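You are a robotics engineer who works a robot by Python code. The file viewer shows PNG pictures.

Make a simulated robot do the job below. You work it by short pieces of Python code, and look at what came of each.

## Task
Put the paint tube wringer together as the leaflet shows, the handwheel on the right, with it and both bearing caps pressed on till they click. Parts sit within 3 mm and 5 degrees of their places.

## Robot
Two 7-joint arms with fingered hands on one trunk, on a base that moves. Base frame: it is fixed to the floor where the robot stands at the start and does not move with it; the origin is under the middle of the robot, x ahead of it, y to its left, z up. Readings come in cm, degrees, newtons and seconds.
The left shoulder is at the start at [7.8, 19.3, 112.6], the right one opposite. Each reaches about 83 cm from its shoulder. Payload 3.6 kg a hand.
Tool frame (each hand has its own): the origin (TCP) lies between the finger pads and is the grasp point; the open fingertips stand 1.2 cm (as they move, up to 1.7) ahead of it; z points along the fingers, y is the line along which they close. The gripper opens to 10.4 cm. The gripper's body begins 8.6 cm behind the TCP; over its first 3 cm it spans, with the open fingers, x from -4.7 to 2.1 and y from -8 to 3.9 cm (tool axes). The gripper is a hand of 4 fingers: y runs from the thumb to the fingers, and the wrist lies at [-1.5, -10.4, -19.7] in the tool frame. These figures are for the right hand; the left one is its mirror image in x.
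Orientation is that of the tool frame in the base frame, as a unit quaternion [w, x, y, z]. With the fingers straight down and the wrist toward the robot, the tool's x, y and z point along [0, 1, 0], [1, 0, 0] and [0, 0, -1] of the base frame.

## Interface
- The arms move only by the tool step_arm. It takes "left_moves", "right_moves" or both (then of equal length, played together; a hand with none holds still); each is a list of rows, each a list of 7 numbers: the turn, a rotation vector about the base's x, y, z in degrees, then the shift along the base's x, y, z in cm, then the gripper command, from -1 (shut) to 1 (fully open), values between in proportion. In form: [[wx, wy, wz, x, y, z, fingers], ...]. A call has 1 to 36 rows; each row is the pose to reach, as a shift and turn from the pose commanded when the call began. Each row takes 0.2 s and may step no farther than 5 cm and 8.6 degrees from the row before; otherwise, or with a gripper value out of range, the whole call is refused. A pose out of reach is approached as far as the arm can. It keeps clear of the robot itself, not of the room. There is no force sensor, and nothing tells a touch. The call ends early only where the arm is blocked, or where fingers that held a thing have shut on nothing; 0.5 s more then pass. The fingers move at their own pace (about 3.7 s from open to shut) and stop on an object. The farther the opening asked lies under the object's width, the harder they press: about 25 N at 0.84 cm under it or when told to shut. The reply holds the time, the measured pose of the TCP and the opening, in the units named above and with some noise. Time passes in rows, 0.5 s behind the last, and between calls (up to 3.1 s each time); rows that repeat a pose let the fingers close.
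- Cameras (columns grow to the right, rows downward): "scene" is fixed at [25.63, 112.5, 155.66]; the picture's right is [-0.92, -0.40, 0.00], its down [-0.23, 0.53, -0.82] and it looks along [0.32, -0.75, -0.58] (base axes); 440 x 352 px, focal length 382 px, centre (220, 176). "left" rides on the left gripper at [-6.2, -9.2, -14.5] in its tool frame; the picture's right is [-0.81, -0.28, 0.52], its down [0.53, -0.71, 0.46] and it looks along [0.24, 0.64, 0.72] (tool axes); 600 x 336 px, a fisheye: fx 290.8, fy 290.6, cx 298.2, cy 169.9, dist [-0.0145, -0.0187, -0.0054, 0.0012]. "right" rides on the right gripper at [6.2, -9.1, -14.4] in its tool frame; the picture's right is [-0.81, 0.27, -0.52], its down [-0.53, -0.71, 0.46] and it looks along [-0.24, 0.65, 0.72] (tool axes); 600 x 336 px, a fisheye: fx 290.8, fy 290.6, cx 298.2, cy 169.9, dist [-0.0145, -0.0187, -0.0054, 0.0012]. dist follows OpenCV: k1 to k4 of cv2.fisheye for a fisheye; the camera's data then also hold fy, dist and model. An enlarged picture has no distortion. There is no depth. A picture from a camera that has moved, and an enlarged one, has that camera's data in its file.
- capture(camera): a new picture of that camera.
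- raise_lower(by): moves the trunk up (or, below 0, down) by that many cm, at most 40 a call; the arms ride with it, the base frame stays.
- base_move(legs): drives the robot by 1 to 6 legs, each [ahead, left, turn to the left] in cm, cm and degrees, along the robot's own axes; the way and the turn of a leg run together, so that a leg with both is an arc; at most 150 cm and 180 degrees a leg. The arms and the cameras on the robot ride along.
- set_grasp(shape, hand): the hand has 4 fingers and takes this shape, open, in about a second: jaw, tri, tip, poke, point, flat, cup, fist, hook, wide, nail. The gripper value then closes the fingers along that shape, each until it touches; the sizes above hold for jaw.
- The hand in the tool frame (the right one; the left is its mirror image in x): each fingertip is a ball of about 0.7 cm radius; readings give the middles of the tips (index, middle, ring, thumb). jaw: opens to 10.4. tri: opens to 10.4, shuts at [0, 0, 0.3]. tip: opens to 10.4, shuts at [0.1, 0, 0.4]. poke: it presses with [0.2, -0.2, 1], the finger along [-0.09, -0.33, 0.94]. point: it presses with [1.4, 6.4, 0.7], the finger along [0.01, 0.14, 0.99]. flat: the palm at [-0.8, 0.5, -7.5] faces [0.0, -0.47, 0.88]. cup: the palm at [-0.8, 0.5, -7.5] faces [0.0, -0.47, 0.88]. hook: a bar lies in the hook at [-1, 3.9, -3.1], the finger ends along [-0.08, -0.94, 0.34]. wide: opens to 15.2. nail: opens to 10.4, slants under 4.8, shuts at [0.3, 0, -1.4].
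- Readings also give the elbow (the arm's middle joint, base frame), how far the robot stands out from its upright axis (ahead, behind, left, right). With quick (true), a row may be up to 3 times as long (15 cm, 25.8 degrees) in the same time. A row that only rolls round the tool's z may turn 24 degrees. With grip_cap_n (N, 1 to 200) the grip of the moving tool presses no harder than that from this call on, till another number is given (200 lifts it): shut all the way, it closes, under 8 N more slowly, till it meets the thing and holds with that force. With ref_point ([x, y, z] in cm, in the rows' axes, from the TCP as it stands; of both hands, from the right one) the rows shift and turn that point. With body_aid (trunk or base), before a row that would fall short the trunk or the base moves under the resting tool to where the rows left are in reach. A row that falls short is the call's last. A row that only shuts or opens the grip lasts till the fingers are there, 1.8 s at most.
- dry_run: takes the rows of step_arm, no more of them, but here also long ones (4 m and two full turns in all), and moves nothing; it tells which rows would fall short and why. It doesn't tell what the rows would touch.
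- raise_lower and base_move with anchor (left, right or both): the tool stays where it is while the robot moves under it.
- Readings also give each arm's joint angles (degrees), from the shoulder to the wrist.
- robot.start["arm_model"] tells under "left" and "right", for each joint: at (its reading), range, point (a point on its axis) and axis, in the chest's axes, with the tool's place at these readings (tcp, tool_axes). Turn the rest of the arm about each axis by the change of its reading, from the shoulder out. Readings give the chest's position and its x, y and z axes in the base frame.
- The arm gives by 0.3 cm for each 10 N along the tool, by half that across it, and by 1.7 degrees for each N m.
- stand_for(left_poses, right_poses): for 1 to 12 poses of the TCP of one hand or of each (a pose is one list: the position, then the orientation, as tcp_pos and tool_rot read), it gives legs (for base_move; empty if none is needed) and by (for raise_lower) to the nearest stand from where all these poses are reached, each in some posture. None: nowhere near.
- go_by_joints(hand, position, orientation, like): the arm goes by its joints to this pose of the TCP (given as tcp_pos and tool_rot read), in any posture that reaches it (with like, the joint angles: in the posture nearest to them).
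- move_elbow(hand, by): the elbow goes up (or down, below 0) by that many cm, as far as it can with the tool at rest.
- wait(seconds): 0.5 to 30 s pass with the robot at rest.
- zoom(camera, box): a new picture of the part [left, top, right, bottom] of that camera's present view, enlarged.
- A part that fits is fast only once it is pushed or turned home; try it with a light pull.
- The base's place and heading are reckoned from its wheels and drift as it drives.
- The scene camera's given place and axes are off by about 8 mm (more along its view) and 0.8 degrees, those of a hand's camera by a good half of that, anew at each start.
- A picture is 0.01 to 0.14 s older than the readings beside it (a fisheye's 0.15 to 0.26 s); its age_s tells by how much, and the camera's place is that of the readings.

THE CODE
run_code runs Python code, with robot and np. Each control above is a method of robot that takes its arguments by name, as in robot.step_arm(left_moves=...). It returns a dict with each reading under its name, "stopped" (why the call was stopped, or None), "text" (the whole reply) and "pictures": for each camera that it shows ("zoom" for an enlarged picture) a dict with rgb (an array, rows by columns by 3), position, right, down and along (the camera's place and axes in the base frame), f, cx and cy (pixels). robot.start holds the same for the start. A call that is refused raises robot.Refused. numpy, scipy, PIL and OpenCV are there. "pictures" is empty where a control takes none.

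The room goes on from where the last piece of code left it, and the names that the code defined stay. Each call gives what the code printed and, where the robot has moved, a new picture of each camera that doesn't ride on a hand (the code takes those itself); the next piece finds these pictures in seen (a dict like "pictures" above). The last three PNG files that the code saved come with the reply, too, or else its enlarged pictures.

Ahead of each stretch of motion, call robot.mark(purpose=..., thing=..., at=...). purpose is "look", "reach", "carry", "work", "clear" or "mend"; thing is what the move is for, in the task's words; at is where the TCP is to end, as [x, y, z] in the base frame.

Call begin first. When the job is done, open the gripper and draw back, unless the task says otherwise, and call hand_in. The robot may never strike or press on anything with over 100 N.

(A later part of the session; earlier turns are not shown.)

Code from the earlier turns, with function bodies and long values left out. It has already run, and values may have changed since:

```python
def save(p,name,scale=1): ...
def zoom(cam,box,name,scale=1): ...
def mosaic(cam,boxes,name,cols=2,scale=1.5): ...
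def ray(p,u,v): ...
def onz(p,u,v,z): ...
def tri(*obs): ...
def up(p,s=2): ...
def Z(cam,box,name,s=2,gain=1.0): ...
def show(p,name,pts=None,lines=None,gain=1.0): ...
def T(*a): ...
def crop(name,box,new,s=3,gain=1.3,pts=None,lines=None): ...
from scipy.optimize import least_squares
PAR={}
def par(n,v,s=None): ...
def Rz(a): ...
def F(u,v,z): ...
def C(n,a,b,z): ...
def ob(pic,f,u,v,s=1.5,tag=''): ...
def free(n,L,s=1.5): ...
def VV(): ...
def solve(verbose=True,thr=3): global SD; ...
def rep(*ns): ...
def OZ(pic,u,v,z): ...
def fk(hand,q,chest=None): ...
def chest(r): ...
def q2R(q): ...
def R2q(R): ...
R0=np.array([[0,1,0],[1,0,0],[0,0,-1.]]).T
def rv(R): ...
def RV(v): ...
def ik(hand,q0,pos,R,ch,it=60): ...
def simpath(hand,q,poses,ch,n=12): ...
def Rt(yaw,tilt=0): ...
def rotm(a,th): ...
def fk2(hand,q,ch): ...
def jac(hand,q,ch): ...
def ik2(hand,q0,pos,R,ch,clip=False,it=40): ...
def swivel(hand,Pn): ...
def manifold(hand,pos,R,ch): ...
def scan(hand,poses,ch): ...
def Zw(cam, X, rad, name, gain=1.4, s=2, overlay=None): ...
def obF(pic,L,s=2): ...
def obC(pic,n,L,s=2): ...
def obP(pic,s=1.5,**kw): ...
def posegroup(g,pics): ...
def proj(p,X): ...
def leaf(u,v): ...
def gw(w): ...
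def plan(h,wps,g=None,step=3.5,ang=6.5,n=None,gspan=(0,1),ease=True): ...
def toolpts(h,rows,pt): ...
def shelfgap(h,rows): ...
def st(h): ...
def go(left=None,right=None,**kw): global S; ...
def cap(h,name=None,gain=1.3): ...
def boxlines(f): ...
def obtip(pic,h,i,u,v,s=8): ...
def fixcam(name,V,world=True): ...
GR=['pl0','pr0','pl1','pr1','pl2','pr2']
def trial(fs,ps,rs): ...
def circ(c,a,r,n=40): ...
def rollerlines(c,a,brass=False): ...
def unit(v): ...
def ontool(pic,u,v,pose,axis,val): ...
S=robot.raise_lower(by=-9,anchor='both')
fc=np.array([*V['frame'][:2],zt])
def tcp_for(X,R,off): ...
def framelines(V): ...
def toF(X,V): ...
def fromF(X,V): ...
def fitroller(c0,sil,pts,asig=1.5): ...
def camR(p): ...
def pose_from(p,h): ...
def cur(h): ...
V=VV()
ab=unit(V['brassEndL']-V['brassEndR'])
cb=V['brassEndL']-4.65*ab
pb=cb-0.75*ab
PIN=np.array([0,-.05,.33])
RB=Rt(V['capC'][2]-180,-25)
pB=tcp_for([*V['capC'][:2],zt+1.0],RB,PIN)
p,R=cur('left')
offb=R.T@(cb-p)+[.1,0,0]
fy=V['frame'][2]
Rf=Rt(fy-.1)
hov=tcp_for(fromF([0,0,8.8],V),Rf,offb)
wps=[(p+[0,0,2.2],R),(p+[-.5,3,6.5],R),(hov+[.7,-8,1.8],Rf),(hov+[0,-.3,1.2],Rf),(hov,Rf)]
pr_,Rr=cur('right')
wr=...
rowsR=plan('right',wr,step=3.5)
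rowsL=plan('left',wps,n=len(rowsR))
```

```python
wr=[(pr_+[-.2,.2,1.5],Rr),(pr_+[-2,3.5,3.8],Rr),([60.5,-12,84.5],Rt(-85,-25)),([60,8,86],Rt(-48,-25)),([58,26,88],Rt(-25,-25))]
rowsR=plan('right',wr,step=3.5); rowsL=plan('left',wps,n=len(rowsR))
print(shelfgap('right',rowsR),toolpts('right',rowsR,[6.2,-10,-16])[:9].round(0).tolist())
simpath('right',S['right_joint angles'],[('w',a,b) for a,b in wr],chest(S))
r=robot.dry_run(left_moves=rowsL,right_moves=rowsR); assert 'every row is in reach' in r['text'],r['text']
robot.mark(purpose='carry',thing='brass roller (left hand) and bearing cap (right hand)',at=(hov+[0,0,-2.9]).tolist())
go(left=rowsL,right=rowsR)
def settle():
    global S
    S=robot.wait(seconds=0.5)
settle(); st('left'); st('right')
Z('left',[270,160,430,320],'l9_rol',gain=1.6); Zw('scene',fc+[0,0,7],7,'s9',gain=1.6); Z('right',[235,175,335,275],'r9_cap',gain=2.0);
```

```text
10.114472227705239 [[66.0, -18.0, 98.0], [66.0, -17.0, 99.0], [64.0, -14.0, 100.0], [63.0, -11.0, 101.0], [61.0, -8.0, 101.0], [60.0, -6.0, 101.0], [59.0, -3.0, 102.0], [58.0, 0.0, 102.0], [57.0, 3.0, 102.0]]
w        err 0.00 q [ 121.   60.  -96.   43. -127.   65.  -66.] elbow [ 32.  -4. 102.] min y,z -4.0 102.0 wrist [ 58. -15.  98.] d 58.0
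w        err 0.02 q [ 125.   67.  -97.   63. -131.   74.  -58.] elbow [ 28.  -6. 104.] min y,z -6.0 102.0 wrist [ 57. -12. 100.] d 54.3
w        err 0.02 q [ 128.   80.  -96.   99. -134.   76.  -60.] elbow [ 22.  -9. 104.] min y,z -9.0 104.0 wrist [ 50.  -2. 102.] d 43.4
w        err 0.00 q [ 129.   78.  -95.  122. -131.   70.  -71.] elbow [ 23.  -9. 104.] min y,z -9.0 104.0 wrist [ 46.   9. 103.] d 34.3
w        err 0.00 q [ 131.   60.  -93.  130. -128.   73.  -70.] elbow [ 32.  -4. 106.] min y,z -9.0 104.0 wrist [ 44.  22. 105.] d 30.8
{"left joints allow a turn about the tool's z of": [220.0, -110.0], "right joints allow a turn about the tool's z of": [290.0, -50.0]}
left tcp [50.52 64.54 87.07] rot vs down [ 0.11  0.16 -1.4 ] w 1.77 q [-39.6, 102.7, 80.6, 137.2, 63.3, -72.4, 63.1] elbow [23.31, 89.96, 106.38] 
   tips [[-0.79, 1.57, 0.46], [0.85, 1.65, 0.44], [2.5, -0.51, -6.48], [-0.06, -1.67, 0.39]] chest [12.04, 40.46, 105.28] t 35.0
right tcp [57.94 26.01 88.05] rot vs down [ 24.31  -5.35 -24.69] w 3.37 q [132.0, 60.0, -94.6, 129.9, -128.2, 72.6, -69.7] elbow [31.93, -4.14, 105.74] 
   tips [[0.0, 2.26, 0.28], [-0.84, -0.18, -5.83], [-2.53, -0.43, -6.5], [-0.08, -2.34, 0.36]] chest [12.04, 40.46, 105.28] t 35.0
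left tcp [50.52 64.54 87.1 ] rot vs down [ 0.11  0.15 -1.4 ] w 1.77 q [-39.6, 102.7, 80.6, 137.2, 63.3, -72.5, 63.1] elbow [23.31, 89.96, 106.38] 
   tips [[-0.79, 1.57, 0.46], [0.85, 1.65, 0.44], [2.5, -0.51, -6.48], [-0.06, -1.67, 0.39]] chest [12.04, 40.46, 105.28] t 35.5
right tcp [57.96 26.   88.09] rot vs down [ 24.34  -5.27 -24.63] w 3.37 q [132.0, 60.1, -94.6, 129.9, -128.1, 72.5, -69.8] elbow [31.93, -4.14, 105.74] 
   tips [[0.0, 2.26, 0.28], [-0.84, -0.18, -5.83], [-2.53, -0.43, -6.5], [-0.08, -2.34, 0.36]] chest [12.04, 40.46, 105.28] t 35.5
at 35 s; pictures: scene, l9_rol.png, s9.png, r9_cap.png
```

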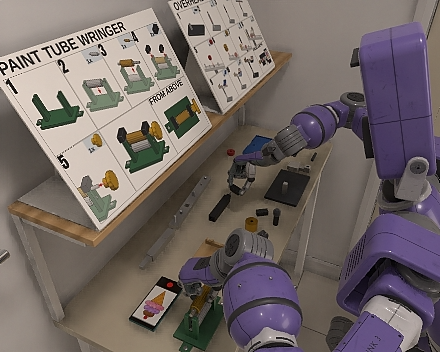

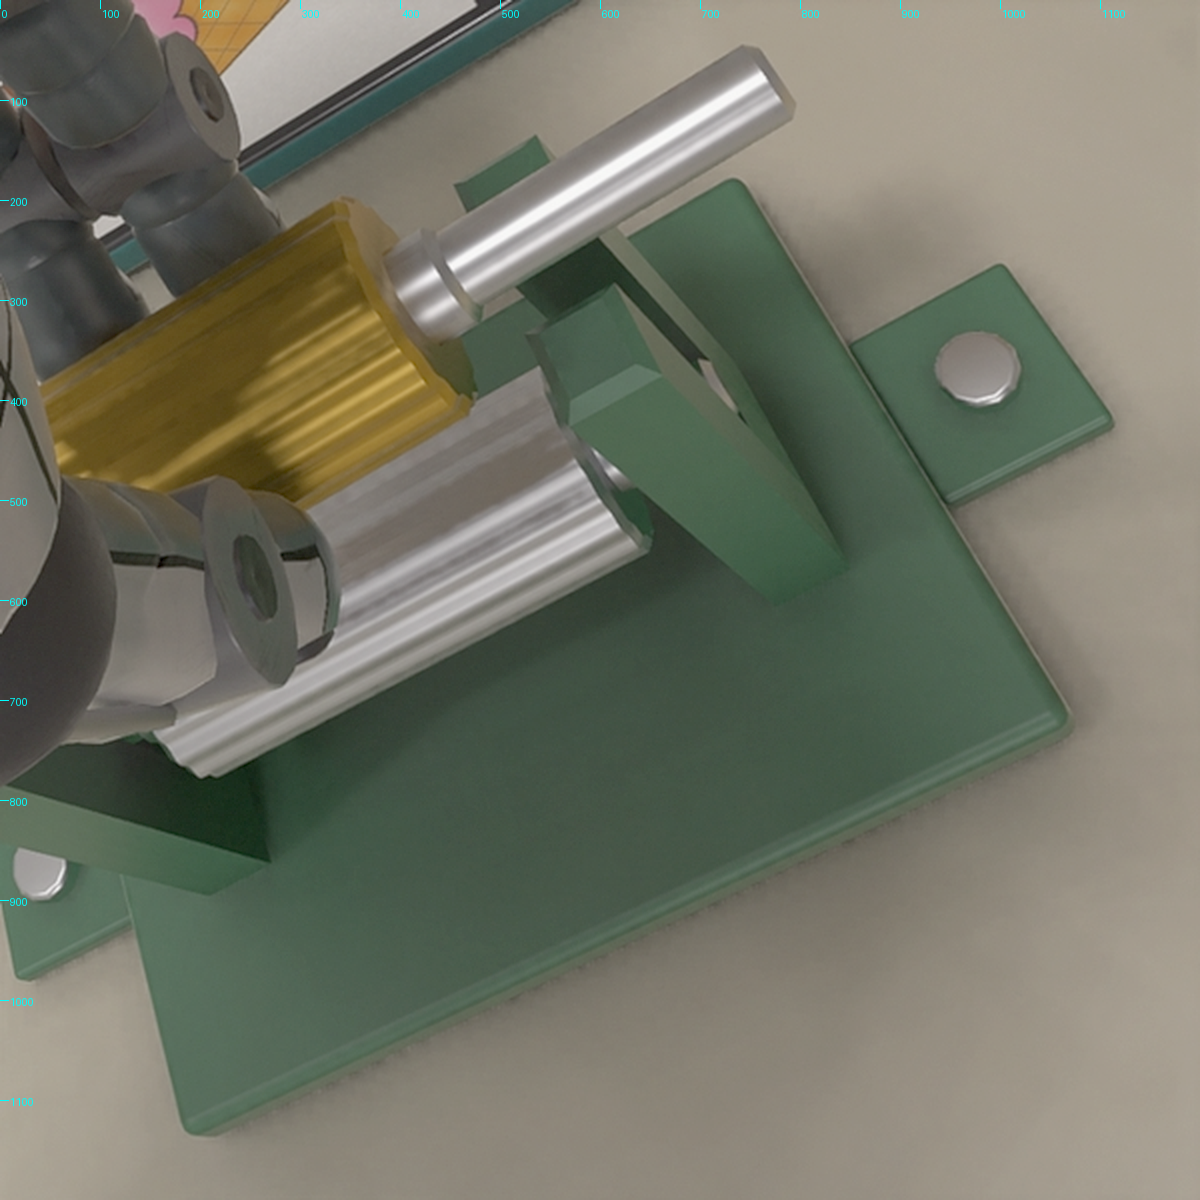

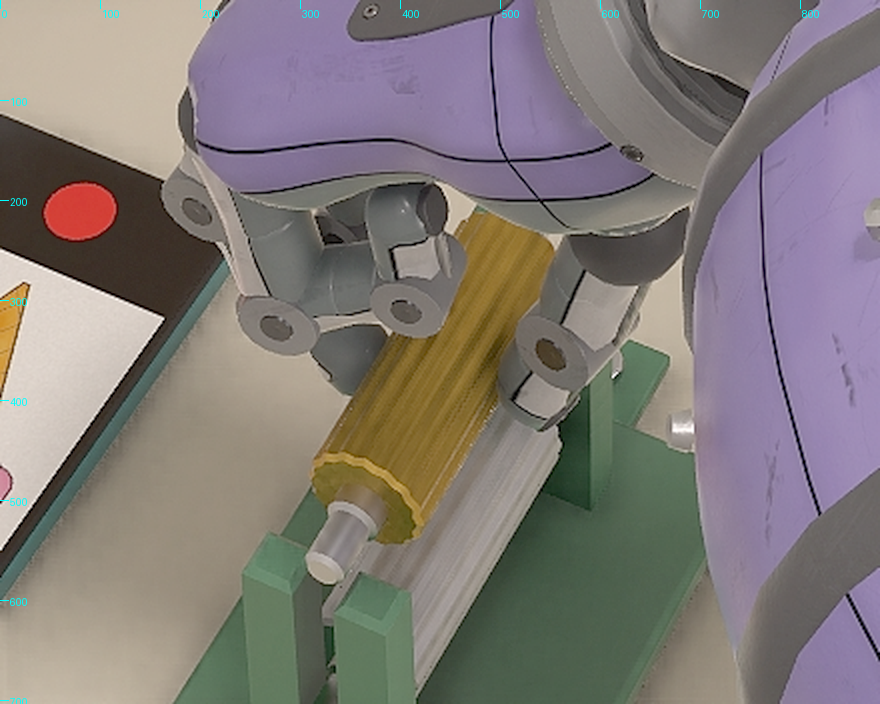

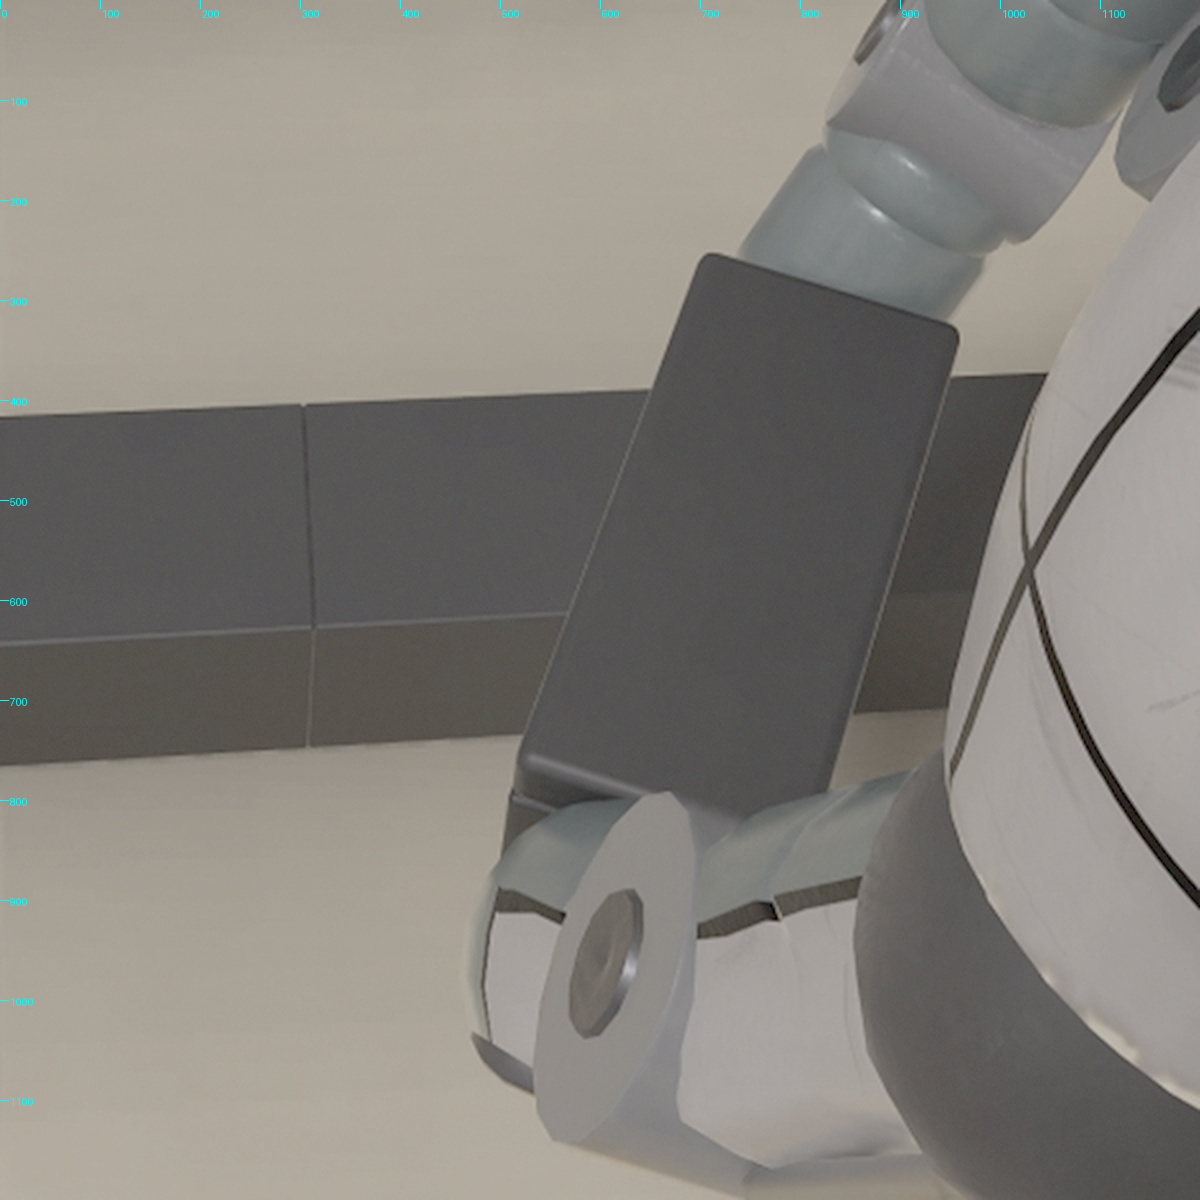

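```python
def pgroup(g,pics): posegroup(g,pics); PAR[g][2][:]=[.1,.1,.1,.12,.12,.12]
for g in GR+['pr3','pl4','pl5']: PAR[g][2][:]=[.1,.1,.1,.12,.12,.12]
pgroup('pl9',['l9_rol'])
obF('l9_rol',[((2,-2,2),537,135),((2,-1,2),453,185),((-1,-2,2),615,283),((-1,-1,2),526,332),((-2,-2,2),662,375),((-2,-1,2),568,428),((-2,-2,0),846,567),((-2,-1,0),775,606),((-2,1,0),270,862),((-2,2,0),208,895)],2.5)
obP('l9_rol',2.5,screwR=(977,366))
solve(); rep('pl9','left','right','zt','frame','fd'); V=VV(); zt=V['zt'][0]
c,a,x=fitroller([0,0,8.7],[('l9_rol',440,230,0),('l9_rol',742,45,0),('l9_rol',484,305,0),('l9_rol',789,121,0),('l9_rol',42,382,1),('l9_rol',336,200,1),('l9_rol',306,508,1),('l9_rol',460,418,1),('s9',317,458,1),('s9',390,338,1),('s9',423,527,1),('s9',497,399,1)],
 [('s9',323,568,4.65),('l9_rol',398,309,-2.97),('l9_rol',765.5,83,-6.87),('s9',368,498,3.0)])
for k in ['l9_rol','s9']: show(fixcam(k,V),'o_'+k,lines=rollerlines(c,a,True)+framelines(V),gain=1.6)
```

```text
rms 0.48582588024544343
pl9 [-0.02  0.06 -0.03  0.01 -0.04 -0.02] +- [0.06 0.06 0.06 0.09 0.1  0.1 ]
left [-0.    0.21  0.35  0.25  0.26 -0.38] +- [0.06 0.06 0.18 0.1  0.09 0.09]
right [-0.   -0.01 -1.22  0.49  0.33  0.15] +- [0.09 0.07 0.15 0.11 0.11 0.11]
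zt [78.03] +- [0.18]
frame [50.56 65.2  -1.65] +- [0.13 0.08 0.1 ]
fd [1.49 0.43 3.71 4.69 0.8  3.22 7.61] +- [0.01 0.   0.01 0.01 0.04 0.04 0.05]
roller in frame coords [-0.19 -0.    8.79 -0.49 -0.36  0.4   1.16] +- [0.03 0.02 0.05 0.47 0.77 0.01 0.01] 
 res [ 0.   0.2  0.2 -0.6  0.2 -0.4  1.   0.7 -0.4  0.8 -0.3 -1.4 -0.4  0.1 -0.2  0.9 -0.9  0.3 -0.3  0.6 -0.2  0.8  0.2  0.2 -0.1  0.3 -0.3 -0.2 -0.4
 -0.   0.2]
at 35 s; pictures: o_l9_rol.png, o_s9.png
```

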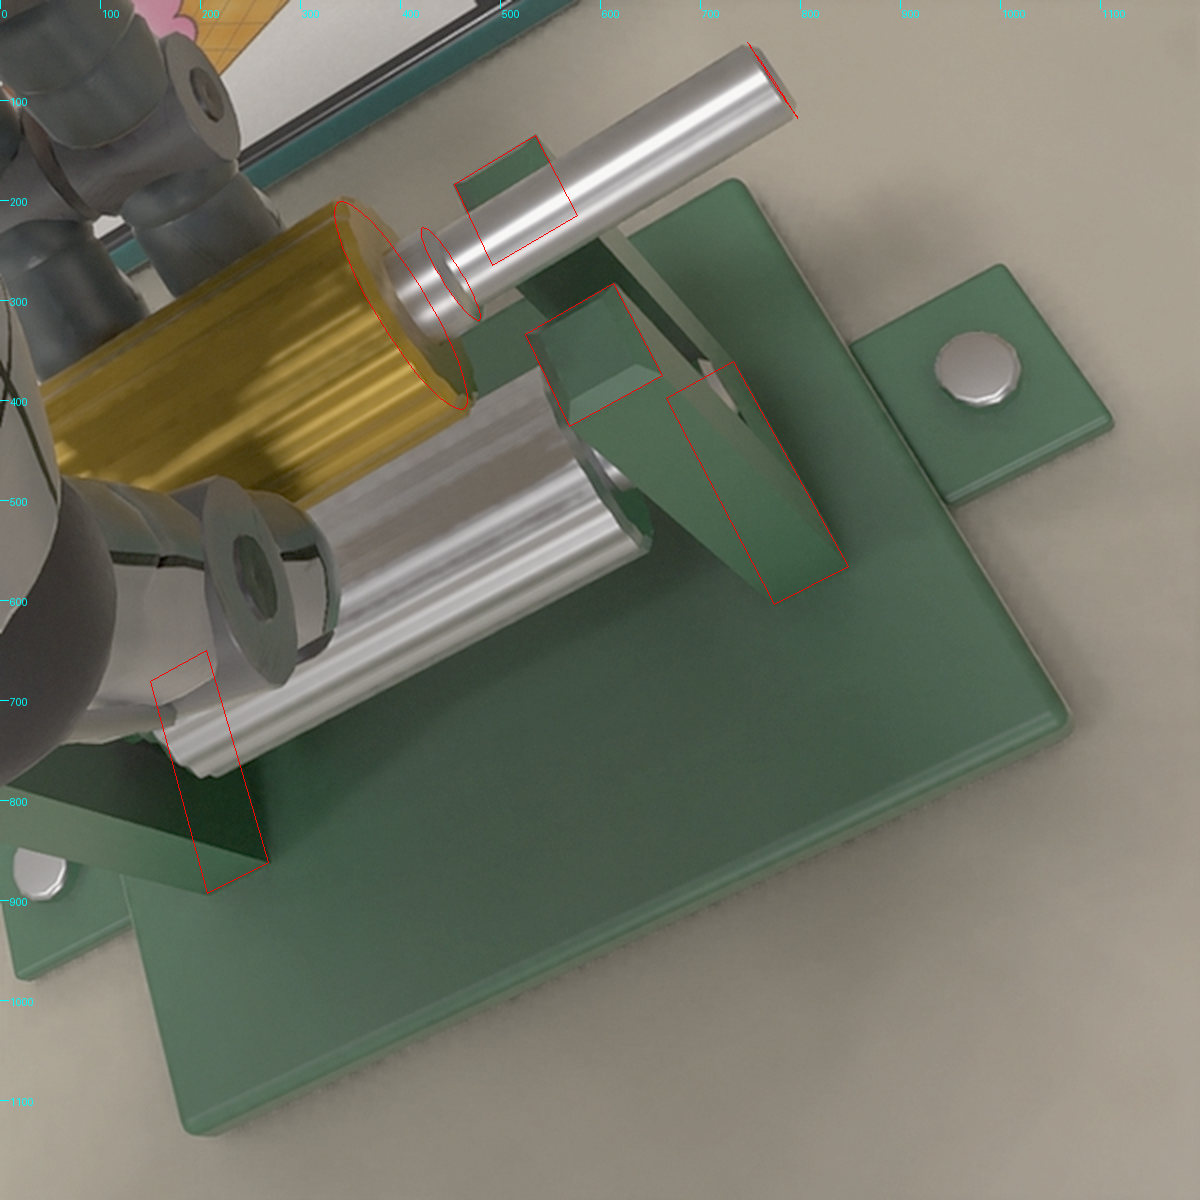

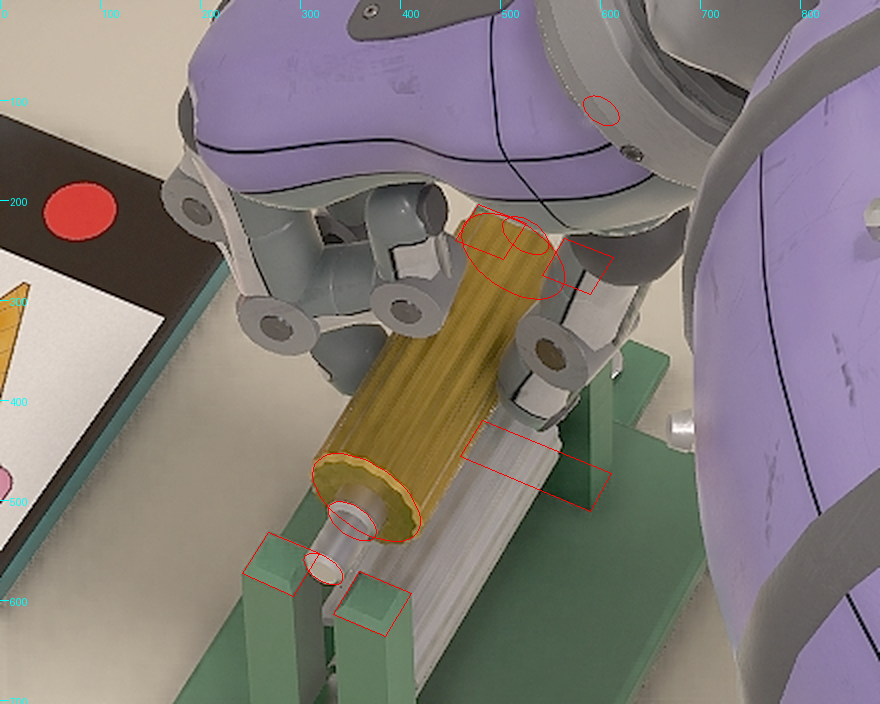

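```python
rows=[[0,0,-.3,.19,0,-dz,-1] for dz in (.2,.55,.95,1.4,1.95,2.45,2.8)]
go(left=rows)
Z('left',[270,160,430,320],'l10',gain=1.6); Zw('scene',fc+[0,0,6],7,'s10',gain=1.6)
ay=Rz(V['frame'][2])@[0,1,0]
for k in ['l10','s10']: show(fixcam(k,V),k,lines=rollerlines(fromF([0,0,5.95],V),ay,True),gain=1.6)
Zw('scene',cur('right')[0],5,'s10c',gain=1.8);
```

```text
{"left joints allow a turn about the tool's z of": [220.0, -110.0]}
left tcp [50.75 64.46 84.32] rot vs down [-0.4  -0.1  -1.96] w 1.73 q [-42.6, 102.5, 77.2, 137.0, 57.8, -68.3, 64.6] elbow [22.84, 89.44, 105.43] 
   tips [[-0.81, 1.5, 0.37], [0.84, 1.63, 0.3], [2.5, -0.51, -6.48], [0.01, -1.82, 0.25]] chest [12.03, 40.46, 105.28] t 37.2
at 37 s; pictures: scene, l10.png, s10.png, s10c.png
```

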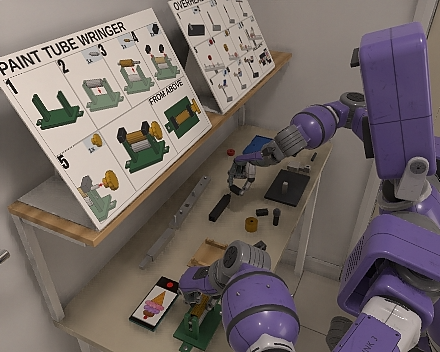

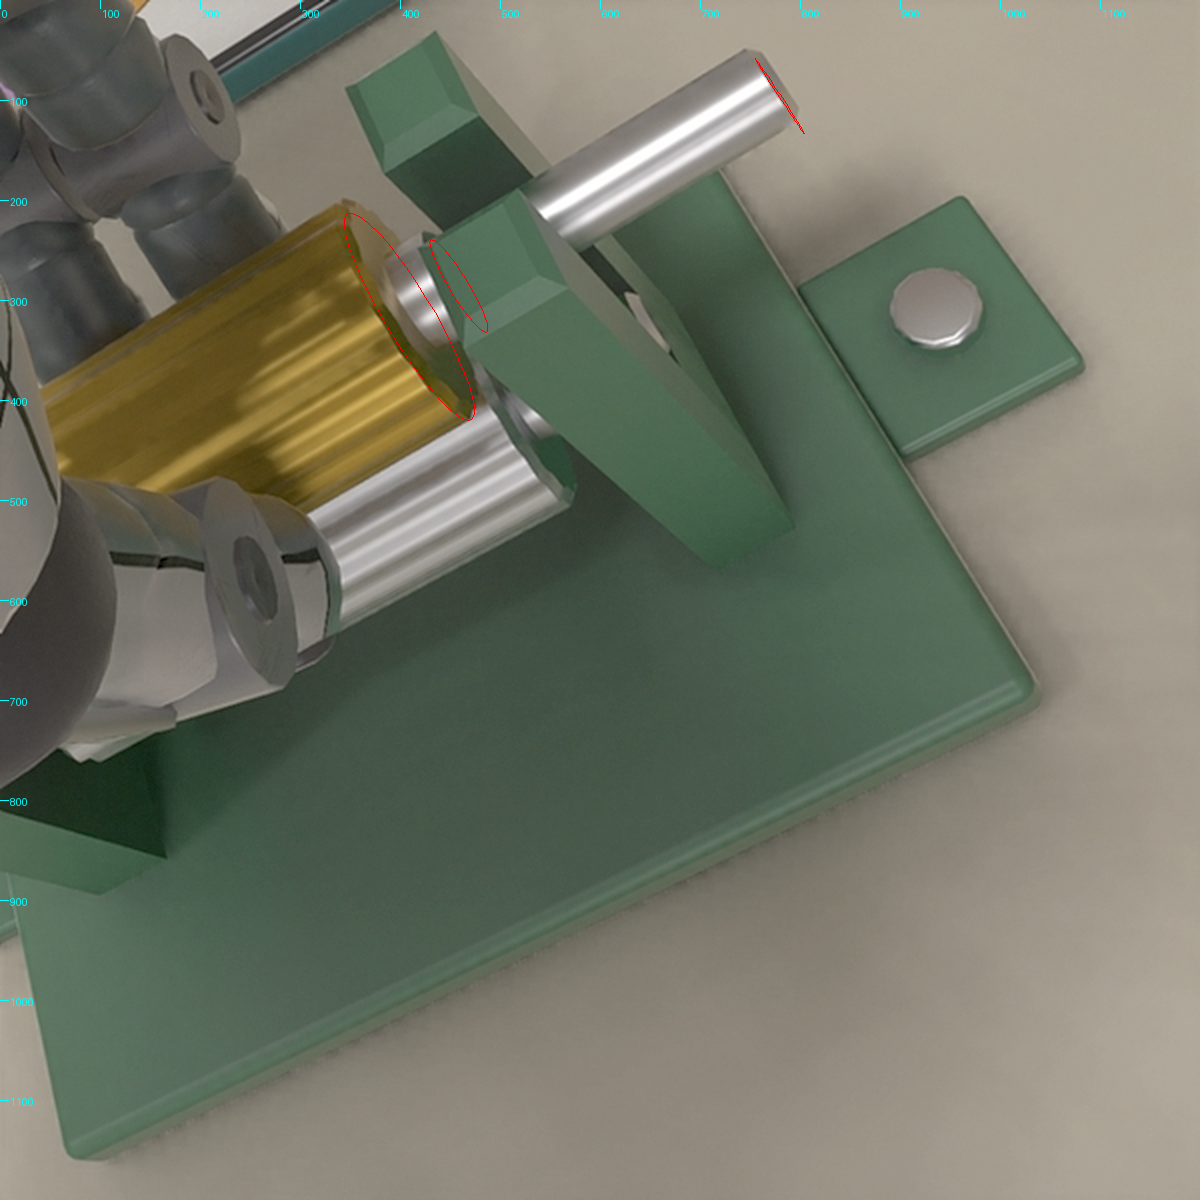

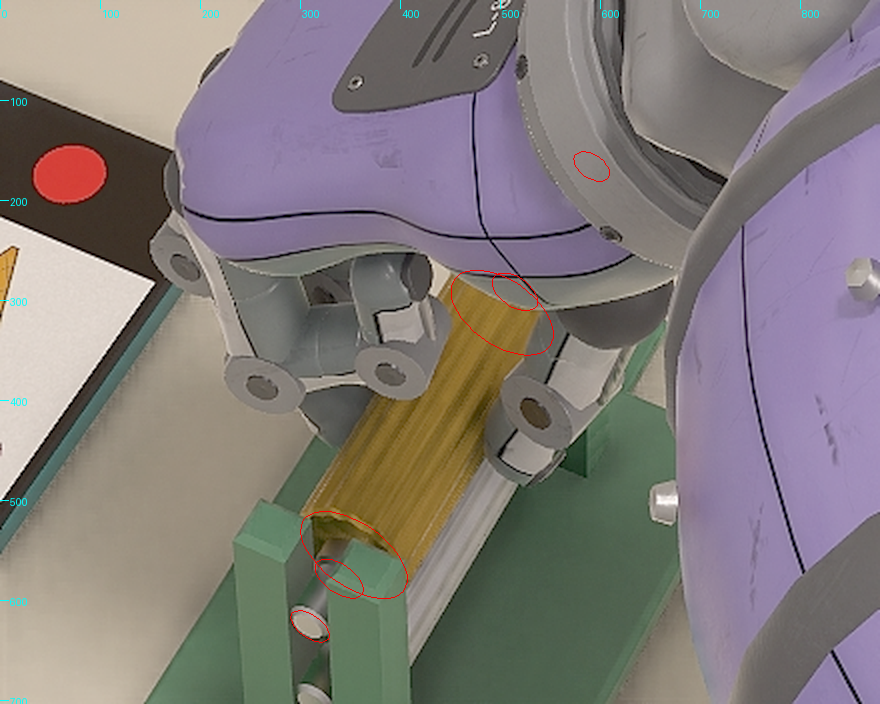

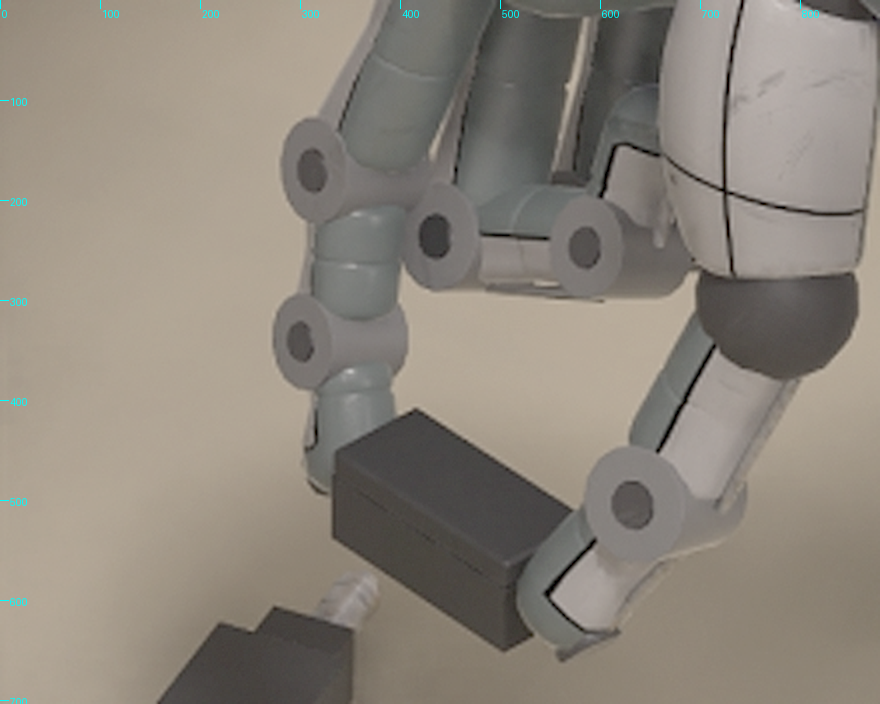

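```python
CD=np.array([1.83,.83,1.5])
def fitcap(X0,Rc0,L,edges=(),rs=6,verbose=True):
    V=VV(); cams={}
    def pose(x): return X0+x[:3],RV(x[3:])@Rc0
    def res(x):
        X,R=pose(x); r=[]
        for pic,c,u,v in L:
            o,d=ray(cams.setdefault(pic,fixcam(pic,V)),u,v); Y=X+R@(CD*c)-o; r+=list((Y-d*(Y@d))/.025)
        for pic,c1,c2,u,v in edges:
            o,d=ray(cams.setdefault(pic,fixcam(pic,V)),u,v); A=X+R@(CD*c1); B=X+R@(CD*c2); r.append((A-o)@unit(np.cross(d,B-A))/.02)
        return np.r_[r,x[:3]/1,x[3:]/rs]
    s=least_squares(res,np.zeros(6)); sd=np.sqrt(np.diag(np.linalg.inv(s.jac.T@s.jac)))
    if verbose: print('cap dev',s.x,'+-',sd,'max res',np.abs(s.fun).max().round(1))
    return pose(s.x)
def caplines(X,R): return boxlines(lambda a,b,z:X+R@(CD*[a,b,z]))
p,R=cur('right')
X,Rc=fitcap(p+R@PIN-[0,0,1.0],Rz(-25),[('s10c',(1,1,1),335,453),('s10c',(1,-1,1),417,407),('s10c',(-1,1,1),506,562),('s10c',(1,1,0),331,538),('s10c',(-1,1,0),504,651),('r9_cap',(1,1,1),704,249),('r9_cap',(1,-1,1),964,327),('r9_cap',(-1,1,1),517,757)],[('r9_cap',(1,-1,1),(-1,-1,1),830,787)])
offc=R.T@(X-p); Rrel=R.T@Rc; print(offc)
Rc_t=Rz(V['frame'][2]); Rtool=Rc_t@Rrel.T; hovR=fromF([0,4.2,8.3],V)-Rtool@offc; print(hovR,rv(Rtool@R0.T))
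pl_,Rl=cur('left')
wl=[(pl_+[0,0,3],Rl),(pl_+[-.6,1,4.6],Rl),([43,77,89],Rt(-4)),([31,87,85],Rt(-8))]
rowsL=plan('left',wl,step=3.5)
wr=[([54.5,48,89],Rt(-10,-25)),(hovR+[.2,-2.5,1.5],Rtool),(hovR,Rtool)]
rowsR=plan('right',wr,step=3.2)
rowsL=[[0]*7]+rowsL
for r in rowsL: r[6]=gw(4.0)
rowsR=[[0]*6+[-1]]*3+rowsR
rowsL+= [rowsL[-1]]*(len(rowsR)-len(rowsL))
print(np.c_[toolpts('left',rowsL,[0,0,0]),toolpts('right',rowsR,[0,0,0])].round(1))
simpath('left',S['left_joint angles'],[('w',a,b) for a,b in wl],chest(S))
print(robot.dry_run(left_moves=rowsL,right_moves=rowsR)['text'])
```

```text
cap dev [ 0.04 -0.18 -0.04 -0.3   2.08 -0.18] +- [0.02 0.03 0.02 0.71 0.5  0.28] max res 3.2
[-0.57  0.06  1.21]
[50.58 69.38 87.66] [25.81 -1.94 -1.09]
[[50.7 64.5 84.3 57.9 26.1 88.1]
 [50.7 64.5 85.5 57.9 26.1 88.1]
 [50.7 64.6 87.9 57.9 26.1 88.1]
 [49.1 67.2 89.  57.8 27.2 88.1]
 [47.5 70.2 89.  57.5 29.3 88.3]
 [45.7 73.2 89.  57.  32.5 88.4]
 [43.7 76.1 89.  56.5 35.6 88.6]
 [41.5 78.7 88.9 56.1 38.7 88.7]
 [39.1 81.1 88.3 55.6 41.8 88.9]
 [36.5 83.3 87.4 55.  44.9 88.9]
 [33.9 85.2 86.3 54.5 48.  89. ]
 [32.  86.4 85.4 53.9 51.1 89. ]
 [31.  87.  85.  53.2 54.2 89.1]
 [31.  87.  85.  52.5 57.3 89.1]
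 [31.  87.  85.  51.9 60.3 89.1]
 [31.  87.  85.  51.3 63.4 89.2]
 [31.  87.  85.  50.8 66.5 89.2]
 [31.  87.  85.  50.6 68.5 88.3]
 [31.  87.  85.  50.6 69.4 87.7]]
w        err 0.00 q [-39. 102.  80. 137.  64. -71.  62.] elbow [ 23.  90. 106.] min y,z 90.0 105.0 wrist [ 40.  66. 107.] d 27.7
w        err 0.00 q [-37. 100.  82. 137.  68. -73.  59.] elbow [ 22.  90. 106.] min y,z 90.0 106.0 wrist [ 40.  67. 109.] d 27.6
w        err 0.00 q [-34.  71.  85. 137.  80. -71.  26.] elbow [  7.  90. 101.] min y,z 90.0 101.0 wrist [ 33.  79. 109.] d 27.6
w        err 0.00 q [-34.  43.  86. 129.  95. -71. -17.] elbow [-6. 83. 97.] min y,z 83.0 97.0 wrist [ 21.  90. 105.] d 31.1
every row is in reach
left fingertips at the last pose, as now bent (base frame): [[32.4, 86.0, 84.6], [32.7, 87.7, 84.7], [30.8, 89.5, 91.5], [29.2, 87.2, 84.7]]
right fingertips at the last pose, as now bent (base frame): [[52.9, 69.4, 87.3], [50.1, 66.0, 92.4], [49.9, 64.3, 92.3], [48.3, 69.6, 87.2]]
at 37 s; pictures: scene
```

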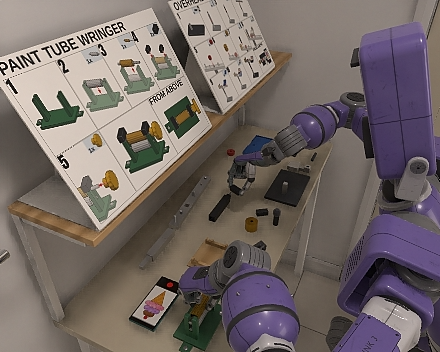

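```python
Rtool=RV([0,.8,0])@Rtool; hovR=fromF([0,4.2,8.3],V)-Rtool@offc
wr=[([54.5,48,89],Rt(-10,-25)),(hovR+[.2,-2.5,1.2],Rtool),(hovR,Rtool)]
rowsR=[[0]*6+[-1]]*3+plan('right',wr,n=len(rowsL)-3)
robot.mark(purpose='carry',thing='first bearing cap (the left hand lets go of the brass roller and draws back)',at=(hovR+[0,0,-1.6]).tolist())
go(left=rowsL,right=rowsR); settle(); st('right')
Z('right',[170,165,340,335],'r11',gain=1.8); Zw('scene',fromF([0,4.2,7.5],V),5,'s11',gain=1.8); Zw('left',fromF([0,1,6],V),7.5,'l11',gain=1.8);
```

```text
{"left joints allow a turn about the tool's z of": [130.0, -40.0], "right joints allow a turn about the tool's z of": [20.0, -130.0]}
left tcp [30.98 87.   85.11] rot vs down [ 0.33 -0.1  -7.72] w 3.97 q [-35.5, 42.4, 86.5, 129.7, 95.1, -70.1, -16.5] elbow [-6.65, 83.09, 97.17] 
   tips [[-0.97, 2.7, 0.34], [0.78, 2.71, 0.37], [2.48, -0.67, -5.56], [-0.01, -2.82, 0.28]] chest [12.03, 40.45, 105.28] t 42.5
right tcp [50.47 69.41 87.63] rot vs down [25.82 -1.26 -1.33] w 3.3 q [129.2, -12.9, -92.1, 90.7, -131.1, 77.7, -60.1] elbow [43.41, 31.08, 106.11] 
   tips [[0.0, 2.19, 0.24], [-0.84, -0.18, -5.83], [-2.53, -0.43, -6.5], [-0.09, -2.38, 0.33]] chest [12.03, 40.45, 105.28] t 42.5
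right tcp [50.49 69.39 87.64] rot vs down [25.89 -1.31 -1.32] w 3.3 q [129.2, -12.8, -92.1, 90.7, -131.1, 77.7, -60.1] elbow [43.41, 31.08, 106.11] 
   tips [[0.0, 2.19, 0.24], [-0.84, -0.18, -5.83], [-2.53, -0.43, -6.5], [-0.09, -2.38, 0.33]] chest [12.03, 40.45, 105.28] t 43.0
at 43 s; pictures: scene, r11.png, s11.png, l11.png
```

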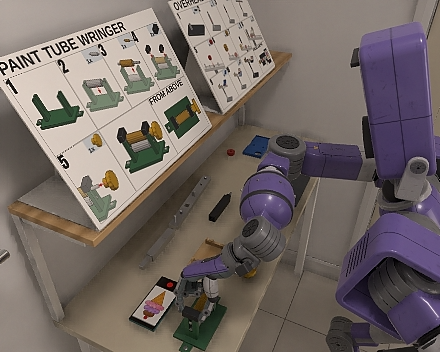

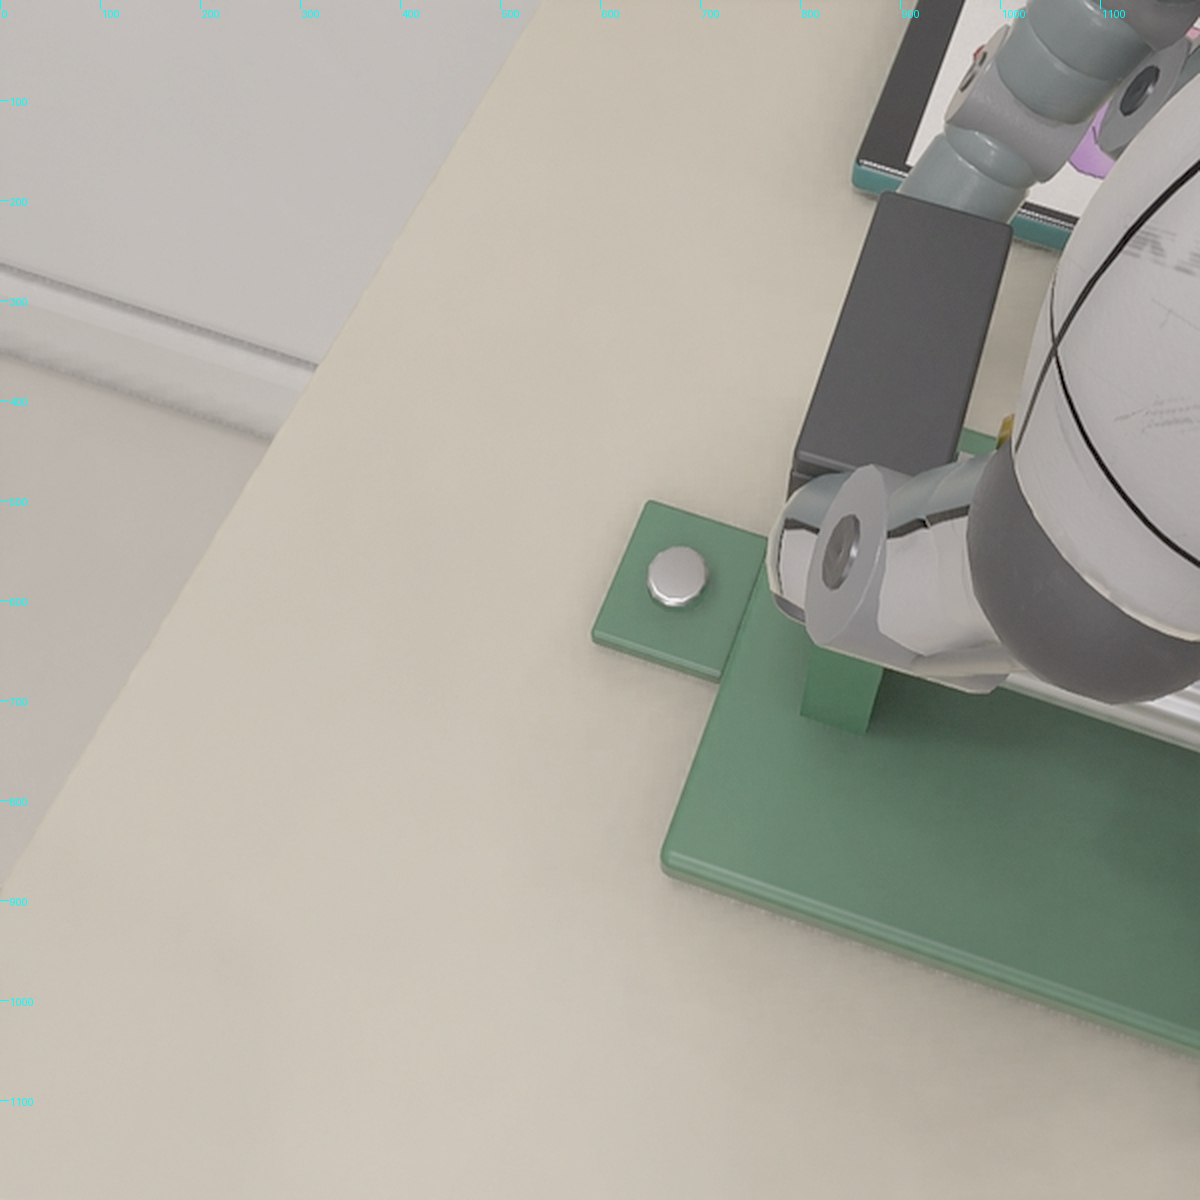

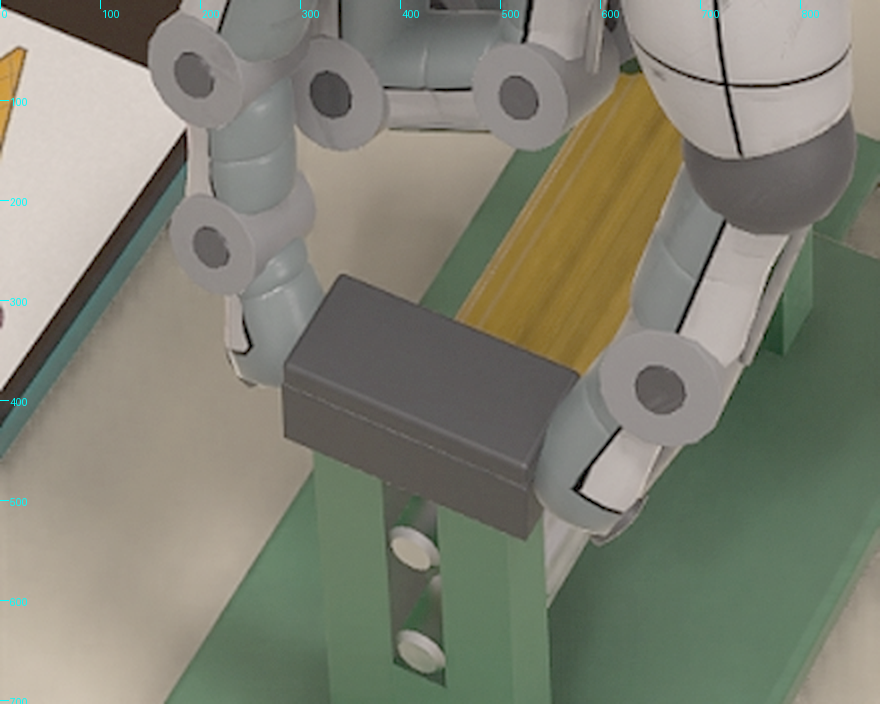

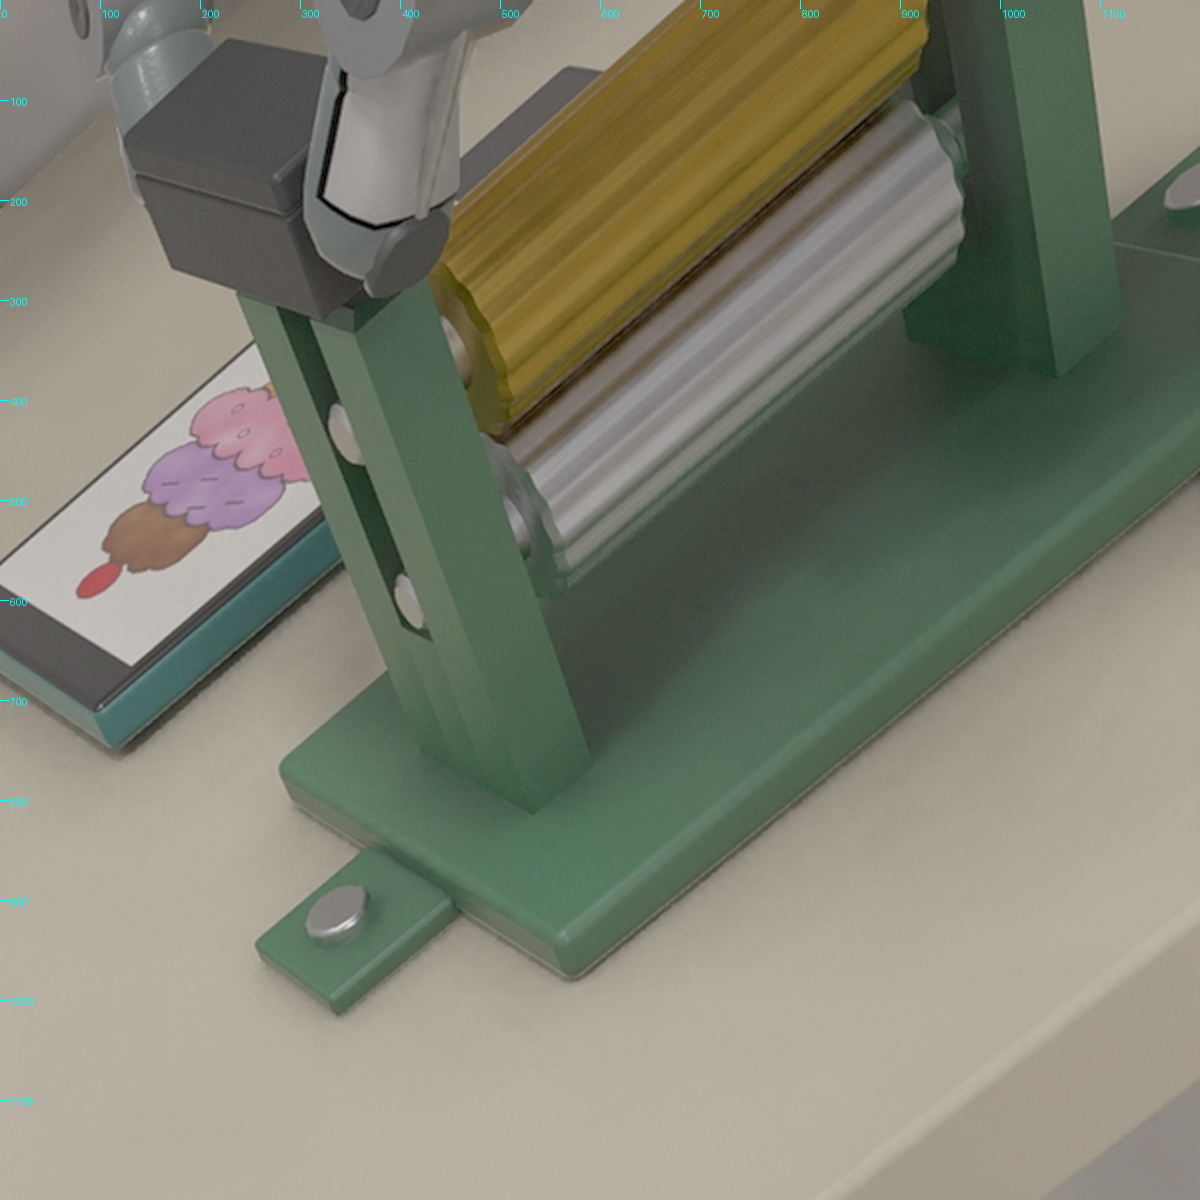

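```python
pgroup('pl11',['l11']); pgroup('pr11',['r11'])
obF('l11',[((2,2,2),237,293),((-2,2,2),355,335),((-2,1,2),429,280),((-1,2,2),310,320),((-2,2,0),532,815),((-2,1,0),592,764),((2,2,0),421,749),((-1,2,1),433,642),((1,2,1),403,627),((-2,-1,0),1057,377),((-2,-2,0),1124,322),((2,-1,0),907,341)],2.5)
obP('l11',2.5,screwL=(337,908),scr4=(132,666))
obF('r11',[((-2,2,0),801,714),((-2,1,0),866,733)],2); obP('r11',2,screwL=(678,573),scr4=(906,163))
solve(); rep('pl11','pr11','left','right','zt','frame','fd','cd'); V=VV(); zt=V['zt'][0]
X,Rc=fitcap(fromF([0,4.2,8.3],V),Rz(V['frame'][2]),[('s11',(1,1,1),283,364),('s11',(1,-1,1),342,271),('s11',(-1,1,1),526,466),('s11',(-1,-1,1),582,372),('s11',(1,1,0),284,437),('s11',(-1,1,0),526,540),
 ('l11',(1,1,1),122,132),('l11',(1,-1,1),226,38),('l11',(-1,1,1),274,173),('l11',(1,1,0),172,269),('l11',(-1,1,0),329,319),
 ('r11',(1,1,1),882,189),('r11',(1,-1,1),1015,226),('r11',(-1,1,1),796,454)],[('r11',(1,-1,1),(-1,-1,1),957,459)])
print(toF(X,V))
for k in ['l11','s11']: show(fixcam(k,V),'o_'+k,lines=caplines(X,Rc)+framelines(V),gain=1.8)
```

```text
rms 0.4985041039535207
pl11 [ 0.02 -0.04  0.01 -0.03  0.   -0.  ] +- [0.07 0.07 0.07 0.09 0.1  0.1 ]
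pr11 [-0.01  0.07 -0.03  0.04  0.02 -0.02] +- [0.08 0.08 0.09 0.12 0.11 0.11]
left [ 0.01  0.2   0.37  0.24  0.26 -0.38] +- [0.06 0.06 0.17 0.09 0.08 0.08]
right [-0.03  0.   -1.18  0.5   0.33  0.18] +- [0.09 0.07 0.15 0.11 0.1  0.1 ]
zt [78.] +- [0.17]
frame [50.58 65.19 -1.64] +- [0.11 0.07 0.09]
fd [1.5  0.42 3.71 4.7  0.8  3.22 7.61] +- [0.   0.   0.01 0.01 0.04 0.04 0.05]
cd [1.82 0.81 1.52] +- [0.01 0.01 0.02]
cap dev [-0.24  0.22  0.07  1.08 -1.13  1.67] +- [0.01 0.01 0.01 0.53 0.3  0.22] max res 2.5
[-0.25  4.42  8.37]
at 43 s; pictures: o_l11.png, o_s11.png
```

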